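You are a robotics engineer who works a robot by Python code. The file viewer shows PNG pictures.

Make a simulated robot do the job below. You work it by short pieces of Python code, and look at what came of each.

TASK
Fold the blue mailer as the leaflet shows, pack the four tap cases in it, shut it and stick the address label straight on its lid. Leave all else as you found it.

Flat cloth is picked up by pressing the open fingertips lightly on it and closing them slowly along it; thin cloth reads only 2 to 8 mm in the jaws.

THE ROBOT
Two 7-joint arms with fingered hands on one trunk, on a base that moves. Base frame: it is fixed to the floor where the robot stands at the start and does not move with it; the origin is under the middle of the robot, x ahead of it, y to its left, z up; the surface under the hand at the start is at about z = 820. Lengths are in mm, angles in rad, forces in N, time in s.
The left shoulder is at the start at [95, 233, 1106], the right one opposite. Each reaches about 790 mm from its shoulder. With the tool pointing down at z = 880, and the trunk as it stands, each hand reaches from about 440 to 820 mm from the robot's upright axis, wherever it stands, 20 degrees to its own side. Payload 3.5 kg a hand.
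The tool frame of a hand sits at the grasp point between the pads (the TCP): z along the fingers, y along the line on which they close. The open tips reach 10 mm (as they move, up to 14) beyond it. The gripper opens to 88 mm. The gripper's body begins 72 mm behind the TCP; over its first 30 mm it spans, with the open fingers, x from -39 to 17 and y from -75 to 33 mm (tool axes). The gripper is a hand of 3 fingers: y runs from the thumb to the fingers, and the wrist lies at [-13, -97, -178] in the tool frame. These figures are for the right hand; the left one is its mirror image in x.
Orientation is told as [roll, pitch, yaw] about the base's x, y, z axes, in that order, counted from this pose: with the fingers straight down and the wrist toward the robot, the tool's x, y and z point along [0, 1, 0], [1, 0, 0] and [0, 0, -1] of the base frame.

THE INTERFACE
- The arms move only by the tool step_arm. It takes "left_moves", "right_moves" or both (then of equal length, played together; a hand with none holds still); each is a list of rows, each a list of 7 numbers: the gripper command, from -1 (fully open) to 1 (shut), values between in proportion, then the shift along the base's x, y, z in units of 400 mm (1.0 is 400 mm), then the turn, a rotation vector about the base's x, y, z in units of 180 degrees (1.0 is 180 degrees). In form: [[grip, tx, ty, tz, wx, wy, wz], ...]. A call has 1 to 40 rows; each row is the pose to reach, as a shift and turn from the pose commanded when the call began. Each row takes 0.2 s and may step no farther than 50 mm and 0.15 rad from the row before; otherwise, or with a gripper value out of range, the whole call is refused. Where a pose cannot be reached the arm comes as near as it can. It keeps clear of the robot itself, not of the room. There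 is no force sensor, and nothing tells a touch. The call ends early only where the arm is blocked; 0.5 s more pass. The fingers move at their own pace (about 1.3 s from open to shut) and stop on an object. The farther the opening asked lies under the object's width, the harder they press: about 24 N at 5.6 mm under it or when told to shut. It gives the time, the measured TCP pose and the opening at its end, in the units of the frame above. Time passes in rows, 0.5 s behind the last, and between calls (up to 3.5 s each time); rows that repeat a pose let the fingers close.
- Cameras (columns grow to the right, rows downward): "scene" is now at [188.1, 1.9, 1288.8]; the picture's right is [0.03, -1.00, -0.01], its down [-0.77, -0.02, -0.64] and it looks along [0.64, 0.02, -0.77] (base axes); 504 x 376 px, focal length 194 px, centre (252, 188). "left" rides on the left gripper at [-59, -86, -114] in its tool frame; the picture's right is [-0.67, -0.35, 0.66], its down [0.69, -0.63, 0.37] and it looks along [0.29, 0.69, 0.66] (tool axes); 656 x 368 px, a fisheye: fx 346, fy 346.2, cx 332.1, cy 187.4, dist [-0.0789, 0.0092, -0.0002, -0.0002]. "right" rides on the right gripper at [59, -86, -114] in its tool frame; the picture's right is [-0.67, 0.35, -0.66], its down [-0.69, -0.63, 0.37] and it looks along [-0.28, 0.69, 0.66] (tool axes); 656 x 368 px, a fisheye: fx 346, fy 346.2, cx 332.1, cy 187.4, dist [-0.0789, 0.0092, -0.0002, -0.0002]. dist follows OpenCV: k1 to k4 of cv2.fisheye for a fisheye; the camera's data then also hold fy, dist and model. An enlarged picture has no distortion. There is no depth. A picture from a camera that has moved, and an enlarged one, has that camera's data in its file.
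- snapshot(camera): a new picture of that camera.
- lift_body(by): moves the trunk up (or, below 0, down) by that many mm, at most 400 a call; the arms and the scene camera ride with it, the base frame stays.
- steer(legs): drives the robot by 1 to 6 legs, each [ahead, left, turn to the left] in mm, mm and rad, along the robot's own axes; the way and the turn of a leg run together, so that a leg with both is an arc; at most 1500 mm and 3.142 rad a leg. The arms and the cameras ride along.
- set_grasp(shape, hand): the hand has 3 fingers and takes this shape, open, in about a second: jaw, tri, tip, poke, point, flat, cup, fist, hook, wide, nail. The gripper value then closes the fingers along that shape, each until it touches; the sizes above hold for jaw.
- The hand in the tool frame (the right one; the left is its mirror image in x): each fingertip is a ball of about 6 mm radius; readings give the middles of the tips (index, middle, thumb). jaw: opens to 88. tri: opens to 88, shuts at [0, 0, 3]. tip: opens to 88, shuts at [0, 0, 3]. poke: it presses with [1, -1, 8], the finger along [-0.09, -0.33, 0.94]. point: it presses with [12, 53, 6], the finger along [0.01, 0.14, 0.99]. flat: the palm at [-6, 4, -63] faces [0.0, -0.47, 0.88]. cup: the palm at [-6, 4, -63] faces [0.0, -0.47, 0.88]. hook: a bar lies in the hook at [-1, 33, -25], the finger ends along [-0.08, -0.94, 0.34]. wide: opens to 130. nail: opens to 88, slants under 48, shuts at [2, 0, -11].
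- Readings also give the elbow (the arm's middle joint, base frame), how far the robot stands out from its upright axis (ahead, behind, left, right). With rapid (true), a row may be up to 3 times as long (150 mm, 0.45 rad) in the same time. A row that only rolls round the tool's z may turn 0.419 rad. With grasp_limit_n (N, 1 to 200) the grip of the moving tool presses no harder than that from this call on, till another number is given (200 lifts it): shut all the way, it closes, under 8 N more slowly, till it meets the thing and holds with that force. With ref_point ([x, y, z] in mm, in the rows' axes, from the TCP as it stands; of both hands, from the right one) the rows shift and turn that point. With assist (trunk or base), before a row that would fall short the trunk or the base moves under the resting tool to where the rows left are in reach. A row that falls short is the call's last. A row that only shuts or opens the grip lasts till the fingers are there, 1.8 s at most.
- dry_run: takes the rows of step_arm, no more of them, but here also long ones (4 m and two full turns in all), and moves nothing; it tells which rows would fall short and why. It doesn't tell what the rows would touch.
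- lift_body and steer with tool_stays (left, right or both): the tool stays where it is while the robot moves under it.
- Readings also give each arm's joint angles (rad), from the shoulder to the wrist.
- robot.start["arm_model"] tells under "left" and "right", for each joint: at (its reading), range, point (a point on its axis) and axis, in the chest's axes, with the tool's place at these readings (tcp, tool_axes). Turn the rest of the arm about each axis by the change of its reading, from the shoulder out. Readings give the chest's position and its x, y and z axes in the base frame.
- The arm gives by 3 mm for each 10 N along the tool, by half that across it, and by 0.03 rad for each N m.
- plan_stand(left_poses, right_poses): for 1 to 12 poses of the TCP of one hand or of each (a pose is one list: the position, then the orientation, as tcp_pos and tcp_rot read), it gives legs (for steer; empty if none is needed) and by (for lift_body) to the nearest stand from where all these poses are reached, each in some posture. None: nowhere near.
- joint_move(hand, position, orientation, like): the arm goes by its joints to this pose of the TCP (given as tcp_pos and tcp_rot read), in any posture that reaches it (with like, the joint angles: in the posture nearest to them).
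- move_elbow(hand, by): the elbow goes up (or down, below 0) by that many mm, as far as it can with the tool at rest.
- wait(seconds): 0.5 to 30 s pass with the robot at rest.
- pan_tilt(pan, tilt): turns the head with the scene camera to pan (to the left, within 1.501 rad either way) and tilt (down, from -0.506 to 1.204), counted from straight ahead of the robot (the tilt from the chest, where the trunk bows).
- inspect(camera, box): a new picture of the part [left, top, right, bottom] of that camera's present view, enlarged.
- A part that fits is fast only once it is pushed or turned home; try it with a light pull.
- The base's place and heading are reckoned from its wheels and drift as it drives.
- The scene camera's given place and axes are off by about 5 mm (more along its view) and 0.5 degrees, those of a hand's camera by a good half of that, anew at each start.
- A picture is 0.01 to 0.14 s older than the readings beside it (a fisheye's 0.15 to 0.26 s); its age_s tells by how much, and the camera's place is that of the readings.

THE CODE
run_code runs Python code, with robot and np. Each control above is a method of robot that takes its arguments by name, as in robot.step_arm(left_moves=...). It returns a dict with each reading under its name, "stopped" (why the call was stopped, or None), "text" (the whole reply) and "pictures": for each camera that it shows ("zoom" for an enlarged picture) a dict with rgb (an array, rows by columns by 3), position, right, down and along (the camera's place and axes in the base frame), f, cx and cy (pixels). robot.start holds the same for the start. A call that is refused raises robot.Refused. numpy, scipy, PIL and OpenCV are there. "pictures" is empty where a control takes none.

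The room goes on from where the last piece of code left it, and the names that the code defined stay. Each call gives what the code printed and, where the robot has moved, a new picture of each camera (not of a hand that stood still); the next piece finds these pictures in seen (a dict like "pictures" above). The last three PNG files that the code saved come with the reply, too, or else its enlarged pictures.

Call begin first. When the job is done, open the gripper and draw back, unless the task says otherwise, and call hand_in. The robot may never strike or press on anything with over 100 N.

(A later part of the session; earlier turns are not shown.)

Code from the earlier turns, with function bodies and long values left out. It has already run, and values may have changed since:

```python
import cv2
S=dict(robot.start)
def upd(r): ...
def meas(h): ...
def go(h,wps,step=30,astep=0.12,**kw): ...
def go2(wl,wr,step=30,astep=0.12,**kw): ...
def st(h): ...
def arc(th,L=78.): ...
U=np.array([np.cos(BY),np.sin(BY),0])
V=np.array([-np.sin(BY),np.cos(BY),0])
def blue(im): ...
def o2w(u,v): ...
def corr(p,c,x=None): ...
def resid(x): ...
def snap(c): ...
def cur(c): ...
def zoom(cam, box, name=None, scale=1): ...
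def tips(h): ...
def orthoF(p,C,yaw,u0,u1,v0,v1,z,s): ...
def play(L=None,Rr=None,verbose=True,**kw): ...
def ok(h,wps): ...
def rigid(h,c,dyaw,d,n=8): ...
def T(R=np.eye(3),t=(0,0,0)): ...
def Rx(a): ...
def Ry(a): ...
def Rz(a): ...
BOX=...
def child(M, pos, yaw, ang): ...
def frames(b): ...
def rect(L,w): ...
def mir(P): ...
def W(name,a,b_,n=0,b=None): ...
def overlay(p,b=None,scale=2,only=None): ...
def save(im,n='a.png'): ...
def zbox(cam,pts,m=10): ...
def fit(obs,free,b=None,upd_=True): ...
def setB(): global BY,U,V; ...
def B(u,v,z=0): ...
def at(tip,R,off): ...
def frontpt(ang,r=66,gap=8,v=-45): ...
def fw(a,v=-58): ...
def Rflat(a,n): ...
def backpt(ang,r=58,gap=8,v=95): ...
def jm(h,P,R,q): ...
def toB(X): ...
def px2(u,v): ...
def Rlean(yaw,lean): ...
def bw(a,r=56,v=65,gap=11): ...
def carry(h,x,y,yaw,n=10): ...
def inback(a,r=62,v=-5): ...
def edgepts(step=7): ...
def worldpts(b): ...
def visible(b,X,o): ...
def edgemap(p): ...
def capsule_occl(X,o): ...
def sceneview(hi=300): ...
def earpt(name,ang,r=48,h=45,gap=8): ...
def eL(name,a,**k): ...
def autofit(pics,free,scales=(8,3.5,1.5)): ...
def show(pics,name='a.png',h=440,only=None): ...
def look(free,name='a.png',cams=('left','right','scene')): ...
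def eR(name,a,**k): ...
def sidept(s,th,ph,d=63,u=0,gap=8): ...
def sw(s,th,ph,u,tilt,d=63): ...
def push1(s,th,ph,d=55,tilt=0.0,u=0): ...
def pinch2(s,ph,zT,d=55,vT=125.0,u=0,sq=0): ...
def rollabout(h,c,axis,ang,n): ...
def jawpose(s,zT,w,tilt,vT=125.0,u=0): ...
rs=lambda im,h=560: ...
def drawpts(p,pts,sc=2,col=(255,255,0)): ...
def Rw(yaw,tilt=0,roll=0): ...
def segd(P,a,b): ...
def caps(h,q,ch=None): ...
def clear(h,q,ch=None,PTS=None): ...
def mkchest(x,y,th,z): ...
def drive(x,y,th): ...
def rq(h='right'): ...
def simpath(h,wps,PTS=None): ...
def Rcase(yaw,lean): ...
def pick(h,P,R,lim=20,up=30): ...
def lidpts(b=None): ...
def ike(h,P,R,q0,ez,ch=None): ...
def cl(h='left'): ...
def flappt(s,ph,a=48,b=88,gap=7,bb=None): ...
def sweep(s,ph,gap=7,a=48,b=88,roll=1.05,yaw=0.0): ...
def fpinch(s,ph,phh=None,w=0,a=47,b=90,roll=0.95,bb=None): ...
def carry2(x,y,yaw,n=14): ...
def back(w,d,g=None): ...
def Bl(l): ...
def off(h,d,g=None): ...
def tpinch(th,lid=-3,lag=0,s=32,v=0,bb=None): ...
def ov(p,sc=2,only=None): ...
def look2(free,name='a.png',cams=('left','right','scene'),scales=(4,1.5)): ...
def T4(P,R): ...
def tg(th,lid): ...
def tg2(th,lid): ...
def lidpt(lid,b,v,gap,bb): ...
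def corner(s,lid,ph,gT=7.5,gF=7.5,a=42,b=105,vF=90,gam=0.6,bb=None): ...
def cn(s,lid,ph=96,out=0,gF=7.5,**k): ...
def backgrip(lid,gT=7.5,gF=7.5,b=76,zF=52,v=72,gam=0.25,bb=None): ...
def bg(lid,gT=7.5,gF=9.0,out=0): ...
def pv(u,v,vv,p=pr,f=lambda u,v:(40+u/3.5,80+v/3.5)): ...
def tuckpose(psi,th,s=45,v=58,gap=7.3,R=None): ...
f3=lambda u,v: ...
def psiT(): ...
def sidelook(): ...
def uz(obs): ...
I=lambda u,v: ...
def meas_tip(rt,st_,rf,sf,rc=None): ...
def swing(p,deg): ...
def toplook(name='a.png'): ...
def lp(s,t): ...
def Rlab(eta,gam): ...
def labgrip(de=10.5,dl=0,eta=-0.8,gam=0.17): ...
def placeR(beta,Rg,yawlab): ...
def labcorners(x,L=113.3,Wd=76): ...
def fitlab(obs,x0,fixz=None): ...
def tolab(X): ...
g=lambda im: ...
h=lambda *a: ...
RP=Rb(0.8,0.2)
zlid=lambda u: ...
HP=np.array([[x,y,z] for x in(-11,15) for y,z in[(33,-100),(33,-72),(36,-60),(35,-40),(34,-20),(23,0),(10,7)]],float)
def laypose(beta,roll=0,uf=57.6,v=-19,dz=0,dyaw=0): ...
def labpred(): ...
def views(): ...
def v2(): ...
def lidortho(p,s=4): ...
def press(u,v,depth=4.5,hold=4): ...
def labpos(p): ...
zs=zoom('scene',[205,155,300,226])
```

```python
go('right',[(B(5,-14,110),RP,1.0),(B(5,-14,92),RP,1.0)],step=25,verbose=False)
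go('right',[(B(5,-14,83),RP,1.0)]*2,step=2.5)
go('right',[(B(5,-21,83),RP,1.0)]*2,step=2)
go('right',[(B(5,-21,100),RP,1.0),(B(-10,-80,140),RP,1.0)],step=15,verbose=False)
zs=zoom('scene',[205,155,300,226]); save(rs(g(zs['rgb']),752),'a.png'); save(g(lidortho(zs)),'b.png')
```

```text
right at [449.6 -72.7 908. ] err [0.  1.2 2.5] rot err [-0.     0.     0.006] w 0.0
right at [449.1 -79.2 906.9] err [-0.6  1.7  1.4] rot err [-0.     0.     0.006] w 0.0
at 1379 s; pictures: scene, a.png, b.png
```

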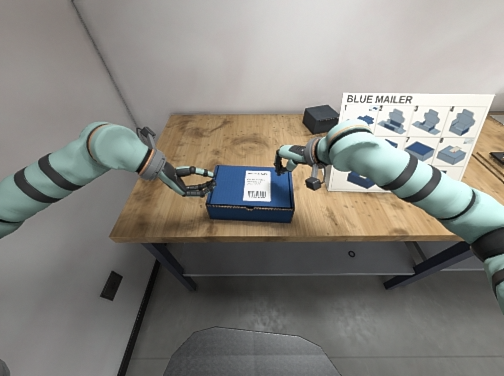

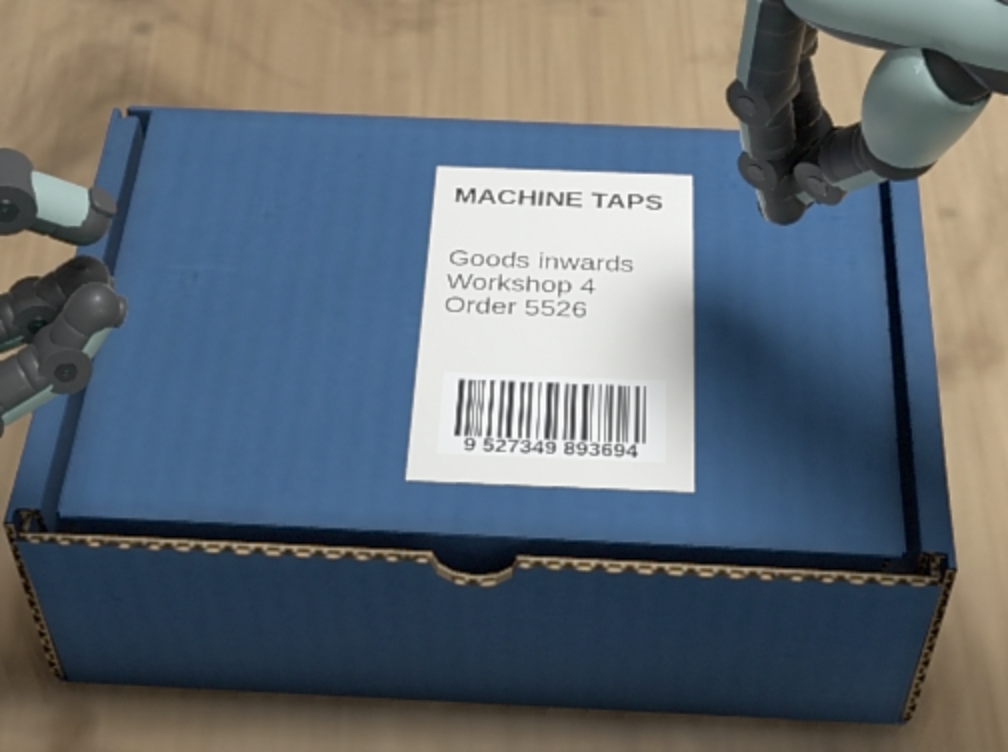

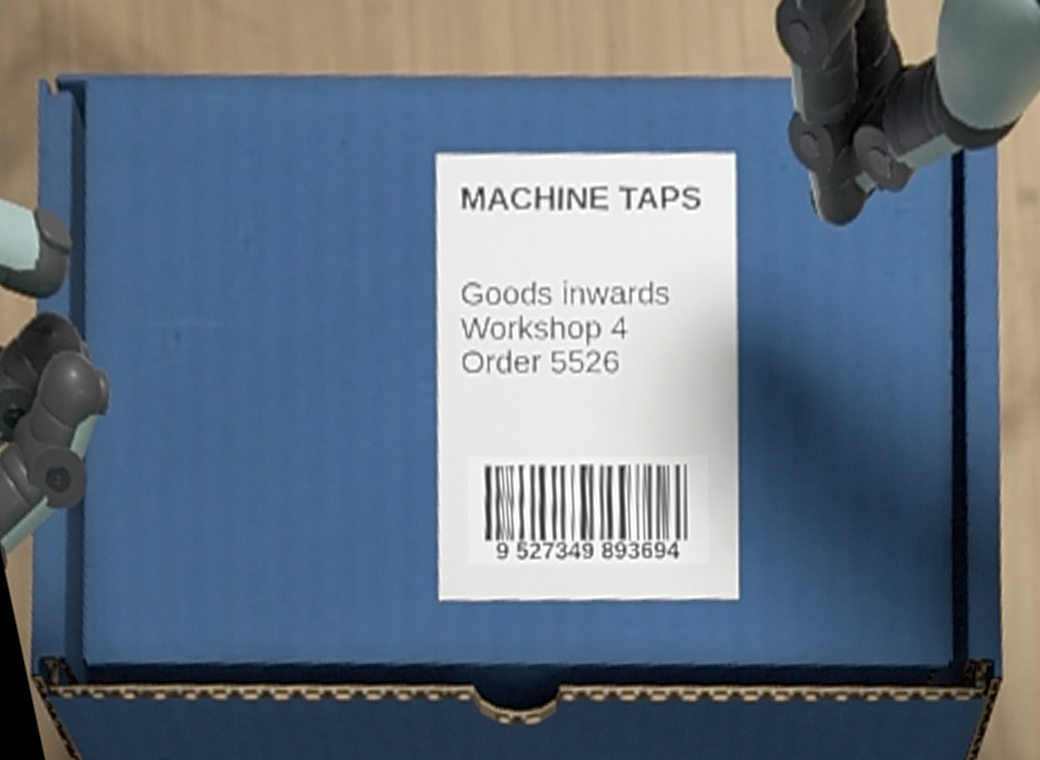

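```python
Rn=Rlab(BOX['yaw']-0.9,0.25)
tl=np.array([[-4.0, 3.1, 1.6], [9.0, 3.5, 2.0], [0.3, -5.3, 2.2]])@Rn.T
print([np.round([t@U,t@V,t[2]],1) for t in tl])
print('hand pts',np.round(np.array([[(Rn@p)@U,(Rn@p)@V,(Rn@p)[2]] for p in list(HP)+[np.array([-59,-86,-114.]),np.array([-24,33,-72.]),np.array([-24,0,-60.])]]),0).tolist())
wl=[(B(-110,60,150),Rn,1.0),(B(-105,45,68),Rn,1.0),(B(-86,45,68),Rn,1.0)]
print(ok('left',wl)); simpath('left',wl)
```

```text
[array([ 3.6,  1.9, -3.4]), array([-6.4, -6.4, -3.9]), array([ 1.9, -2.9,  4.6])]
hand pts [[-57.0, 89.0, -7.0], [-40.0, 68.0, -14.0], [-33.0, 59.0, -20.0], [-21.0, 44.0, -24.0], [-9.0, 29.0, -28.0], [5.0, 11.0, -22.0], [11.0, 3.0, -11.0], [-77.0, 73.0, -7.0], [-60.0, 52.0, -14.0], [-53.0, 43.0, -20.0], [-41.0, 28.0, -24.0], [-29.0, 12.0, -28.0], [-15.0, -5.0, -22.0], [-9.0, -13.0, -11.0], [-9.0, 107.0, 112.0], [-30.0, 76.0, -14.0], [-17.0, 60.0, 15.0]]
True
sim [ 1.03  1.12 -1.13  2.3  -2.6   1.08  0.35] 0.0 {'up': 687, 'fore': 455, 'wr': 394, 'cam': 428, 'hand': 368, 'fing': 320, 'th': 313}
at 1379 s; pictures: scene
```

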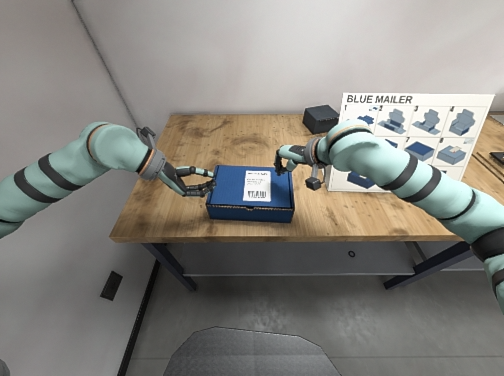

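```python
go('left',[(B(-110,60,150),Rn,1.0),(B(-104,45,68),Rn,1.0)],step=25,astep=0.1)
go('right',[(B(20,-17,110),RP,1.0),(B(20,-17,94),RP,1.0)],step=25,verbose=False)
go('right',[(B(20,-17,82),RP,1.0)]*2,step=3)
go('left',[(B(-86,45,68),Rn,1.0)]*4,step=3)
zs=zoom('scene',[205,155,300,226]); save(rs(g(zs['rgb']),752),'a.png')
```

```text
left at [340.6 -17.2 890.1] err [ 1.2 -0.  -0.4] rot err [ 0.002  0.002 -0.005] w 0.0
right at [464.4 -76.  906.4] err [-0.3  0.6  1.9] rot err [ 0.002 -0.003  0.006] w 0.0
left at [356.1 -15.4 890.5] err [-1.3  1.4  0. ] rot err [ 0.002  0.003 -0.005] w 0.0
at 1386 s; pictures: scene, right, left, a.png
```

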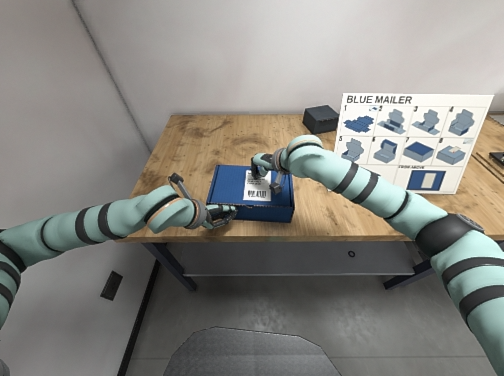

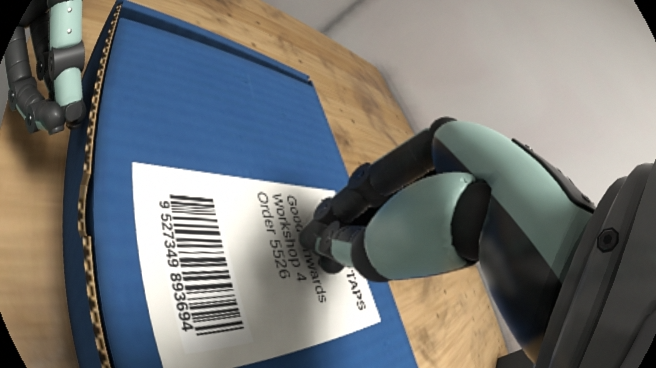

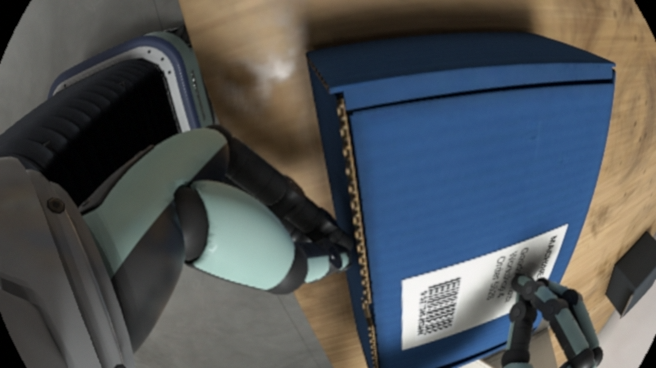

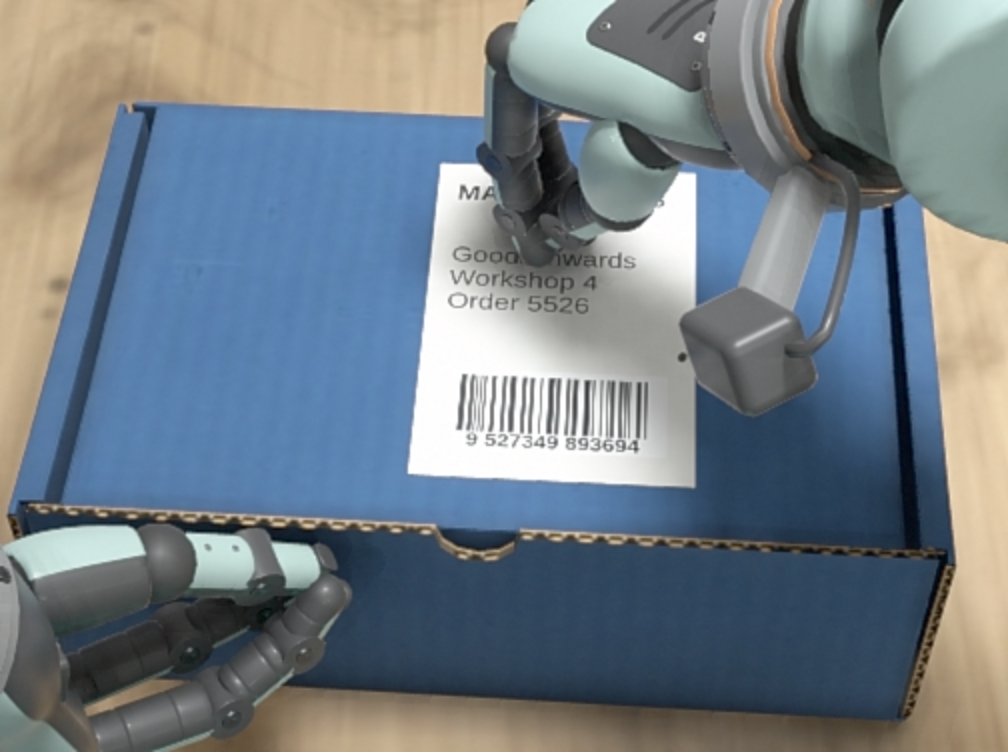

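```python
go('left',[(B(-86,45,68),Rn,1.0)]*6,verbose=False)
go('left',[(B(-104,45,68),Rn,1.0)],step=4,verbose=False)
go('right',[(B(20,-17,100),RP,1.0)],step=6,verbose=False)
go2([(B(-112,60,150),Rn,1.0),(B(-112,150,175),Rn,1.0)],[(B(-10,-90,150),RP,1.0)],step=25)
zs=zoom('scene',[205,155,300,226]); save(rs(g(zs['rgb']),752),'a.png'); save(g(lidortho(zs)),'b.png')
```

```text
left at [328.3  87.8 998.1] err [-0.9  0.2  0.6] rot err [ 0.002  0.001 -0.005] w 0.0
right at [ 434.8 -149.8  972. ] err [-1.4  0.4 -0.5] rot err [-0.001 -0.001  0.007] w 0.0
at 1392 s; pictures: scene, right, left, a.png, b.png
```

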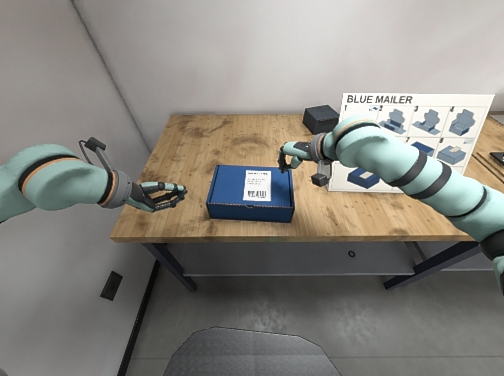

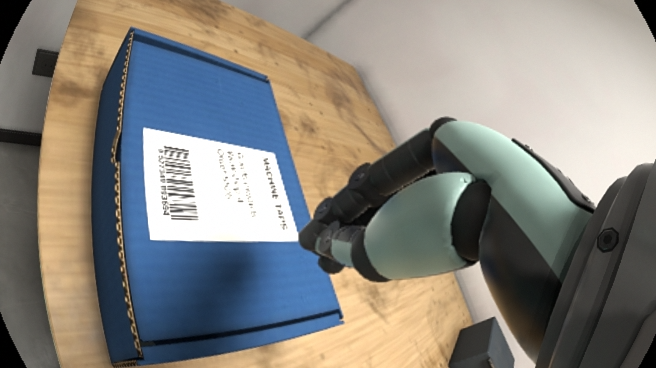

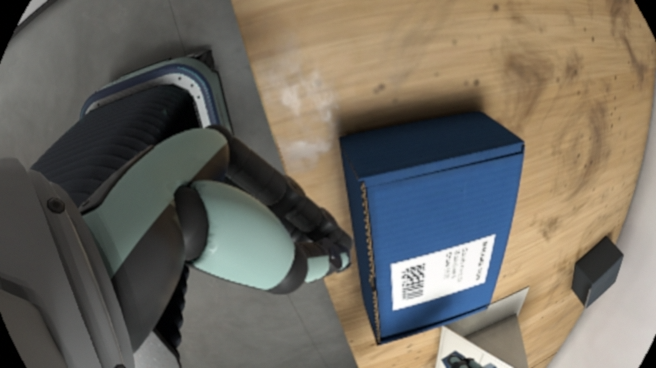

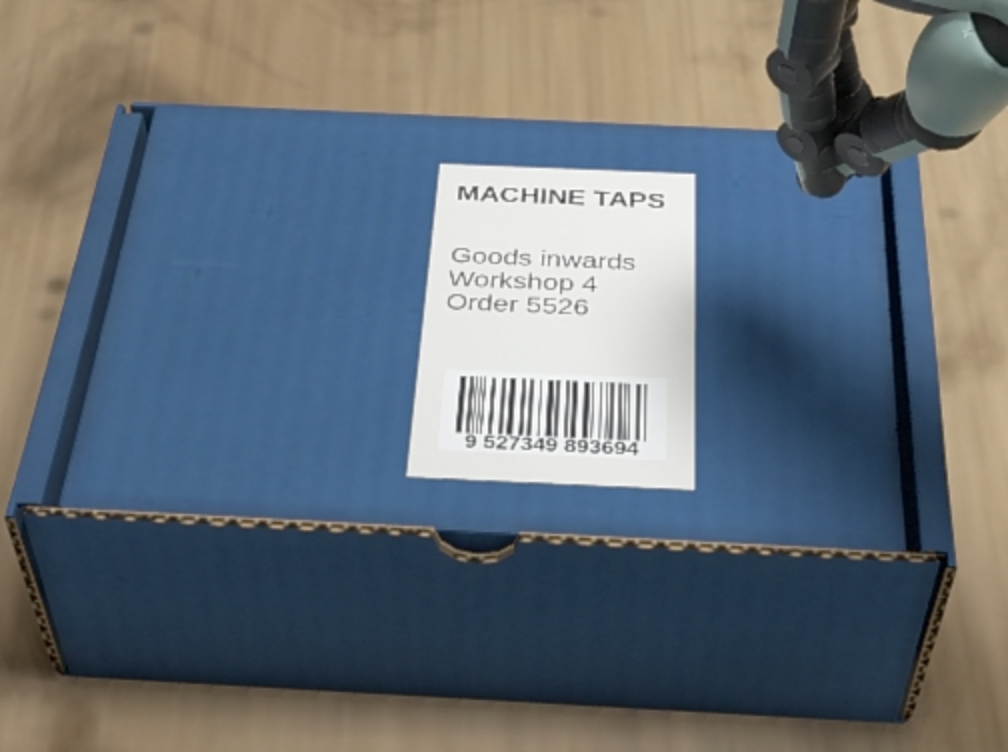

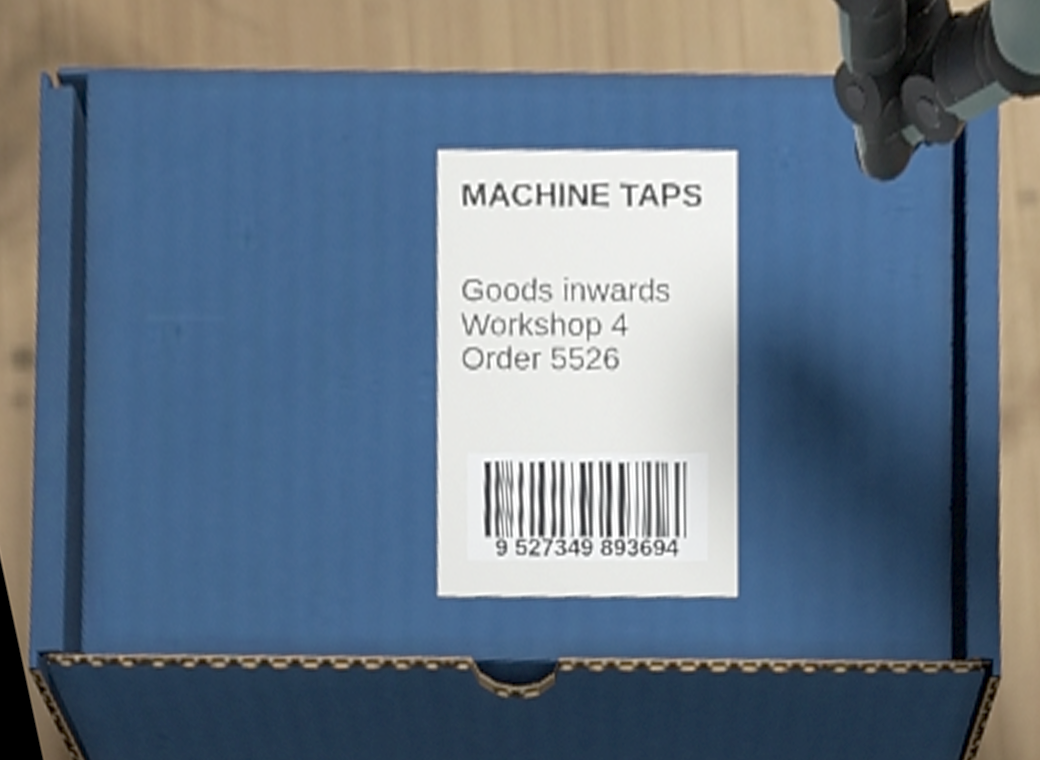

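```python
print({k:S[k] for k in S if 'elbow' in k})
wl=[(np.array([320,80,1030.]),Rn,-1.0)]; wr=[(np.array([380,-200,1040.]),RP,0.0),(np.array([310,-300,1035.]),Rw(0.9),-1.0)]
simpath('right',wr); print(ok('left',wl),ok('right',wr))
go2(wl,wr,step=25)
upd(robot.wait(seconds=10)); print({k:S[k] for k in S if 'elbow' in k or 'width' in k})
zs=zoom('scene',[205,155,300,226]); save(rs(g(zs['rgb']),752),'a.png')
ps=snap('scene'); save(rs(ps['rgb'],752),'b.png')
p0=robot.start['pictures']['scene']; save(rs(p0['rgb'],752),'c.png')
```

```text
{'left_elbow': [58.4, 427.2, 1119.6], 'right_elbow': [220.7, -499.4, 1053.2]}
sim [ 0.95  1.44 -0.42  2.28  2.06 -1.4   0.59] 0.0 {'up': 312, 'fore': 245, 'wr': 208, 'cam': 273, 'hand': 206, 'fing': 203, 'th': 185}
True True
left at [ 318.7   78.5 1030.4] err [-1.3 -1.5  0.4] rot err [ 0.001  0.001 -0.006] w 82.0
right at [ 310.8 -300.9 1034.9] err [ 0.8 -0.9 -0.1] rot err [ 0.002 -0.004 -0.002] w 81.0
{'left_width': 82.0, 'left_elbow': [64.3, 428.9, 1134.9], 'right_width': 85.1, 'right_elbow': [97.9, -614.8, 1156.2]}
at 1405 s; pictures: scene, right, left, a.png, b.png, c.png
```

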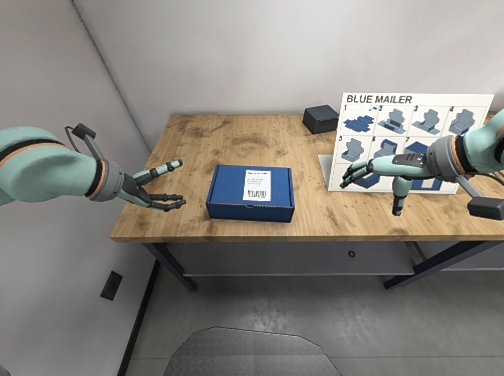

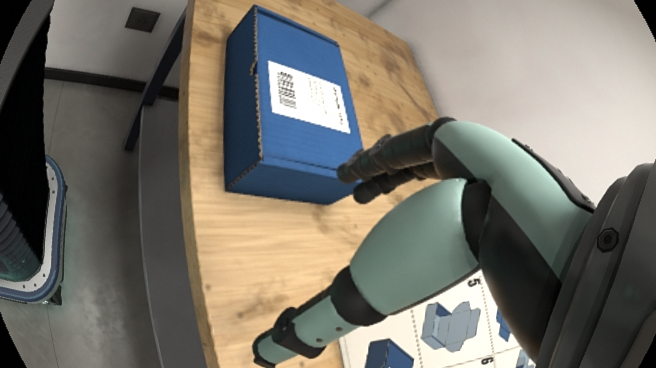

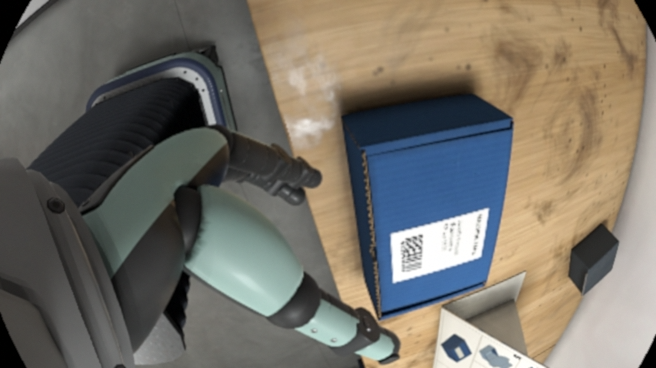

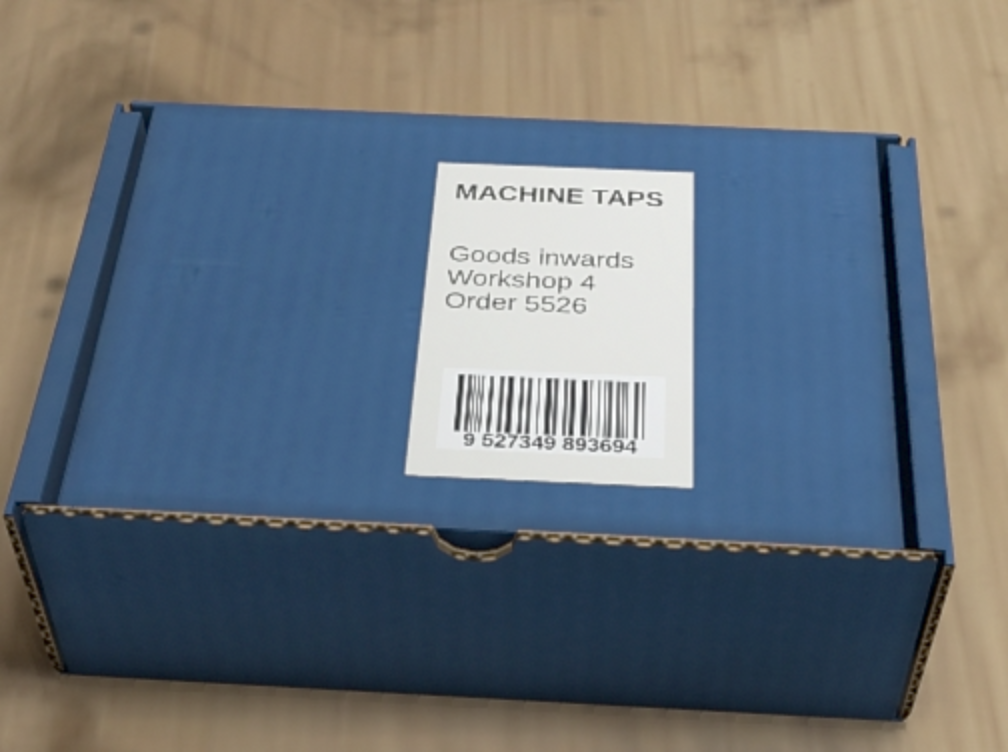

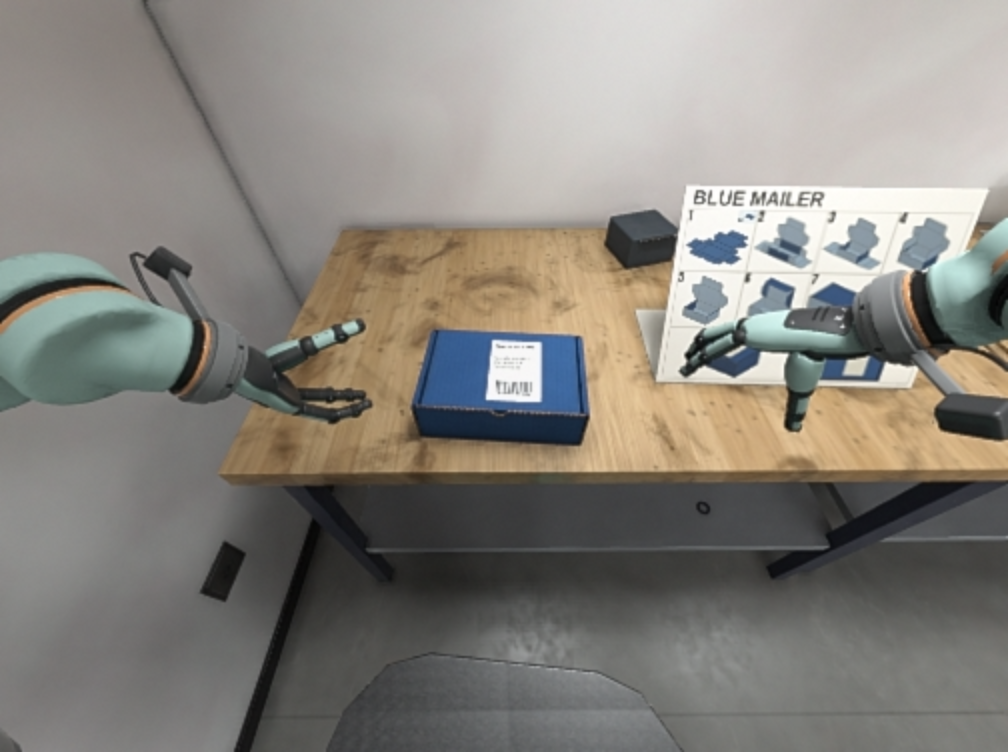

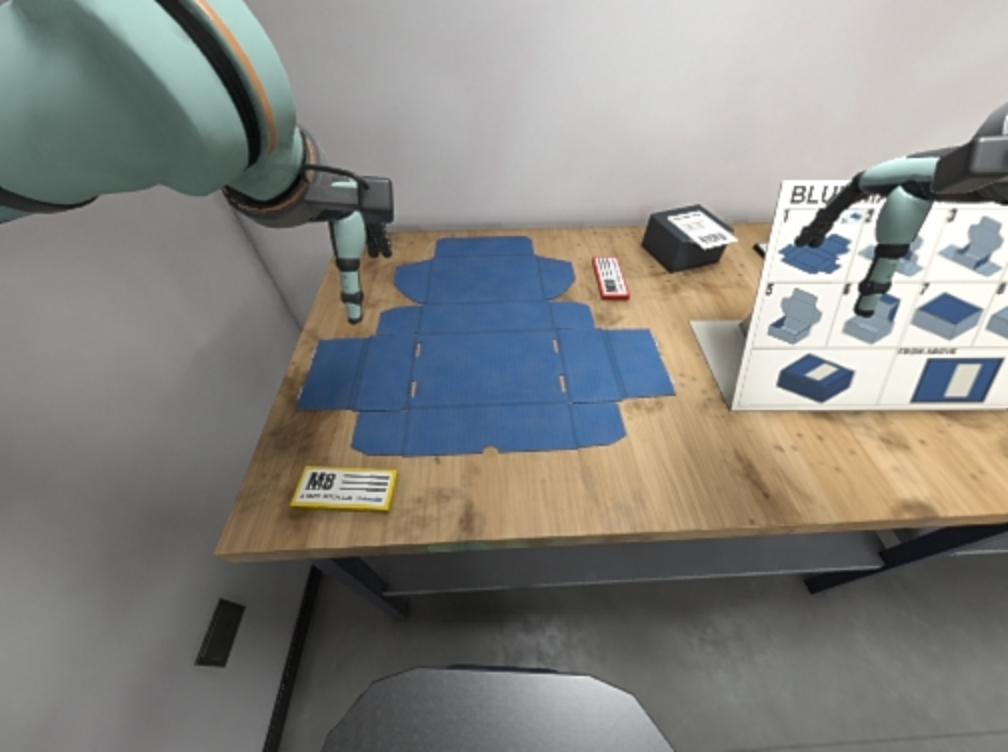

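Request:
hand_in()

```text
Handed in.
```

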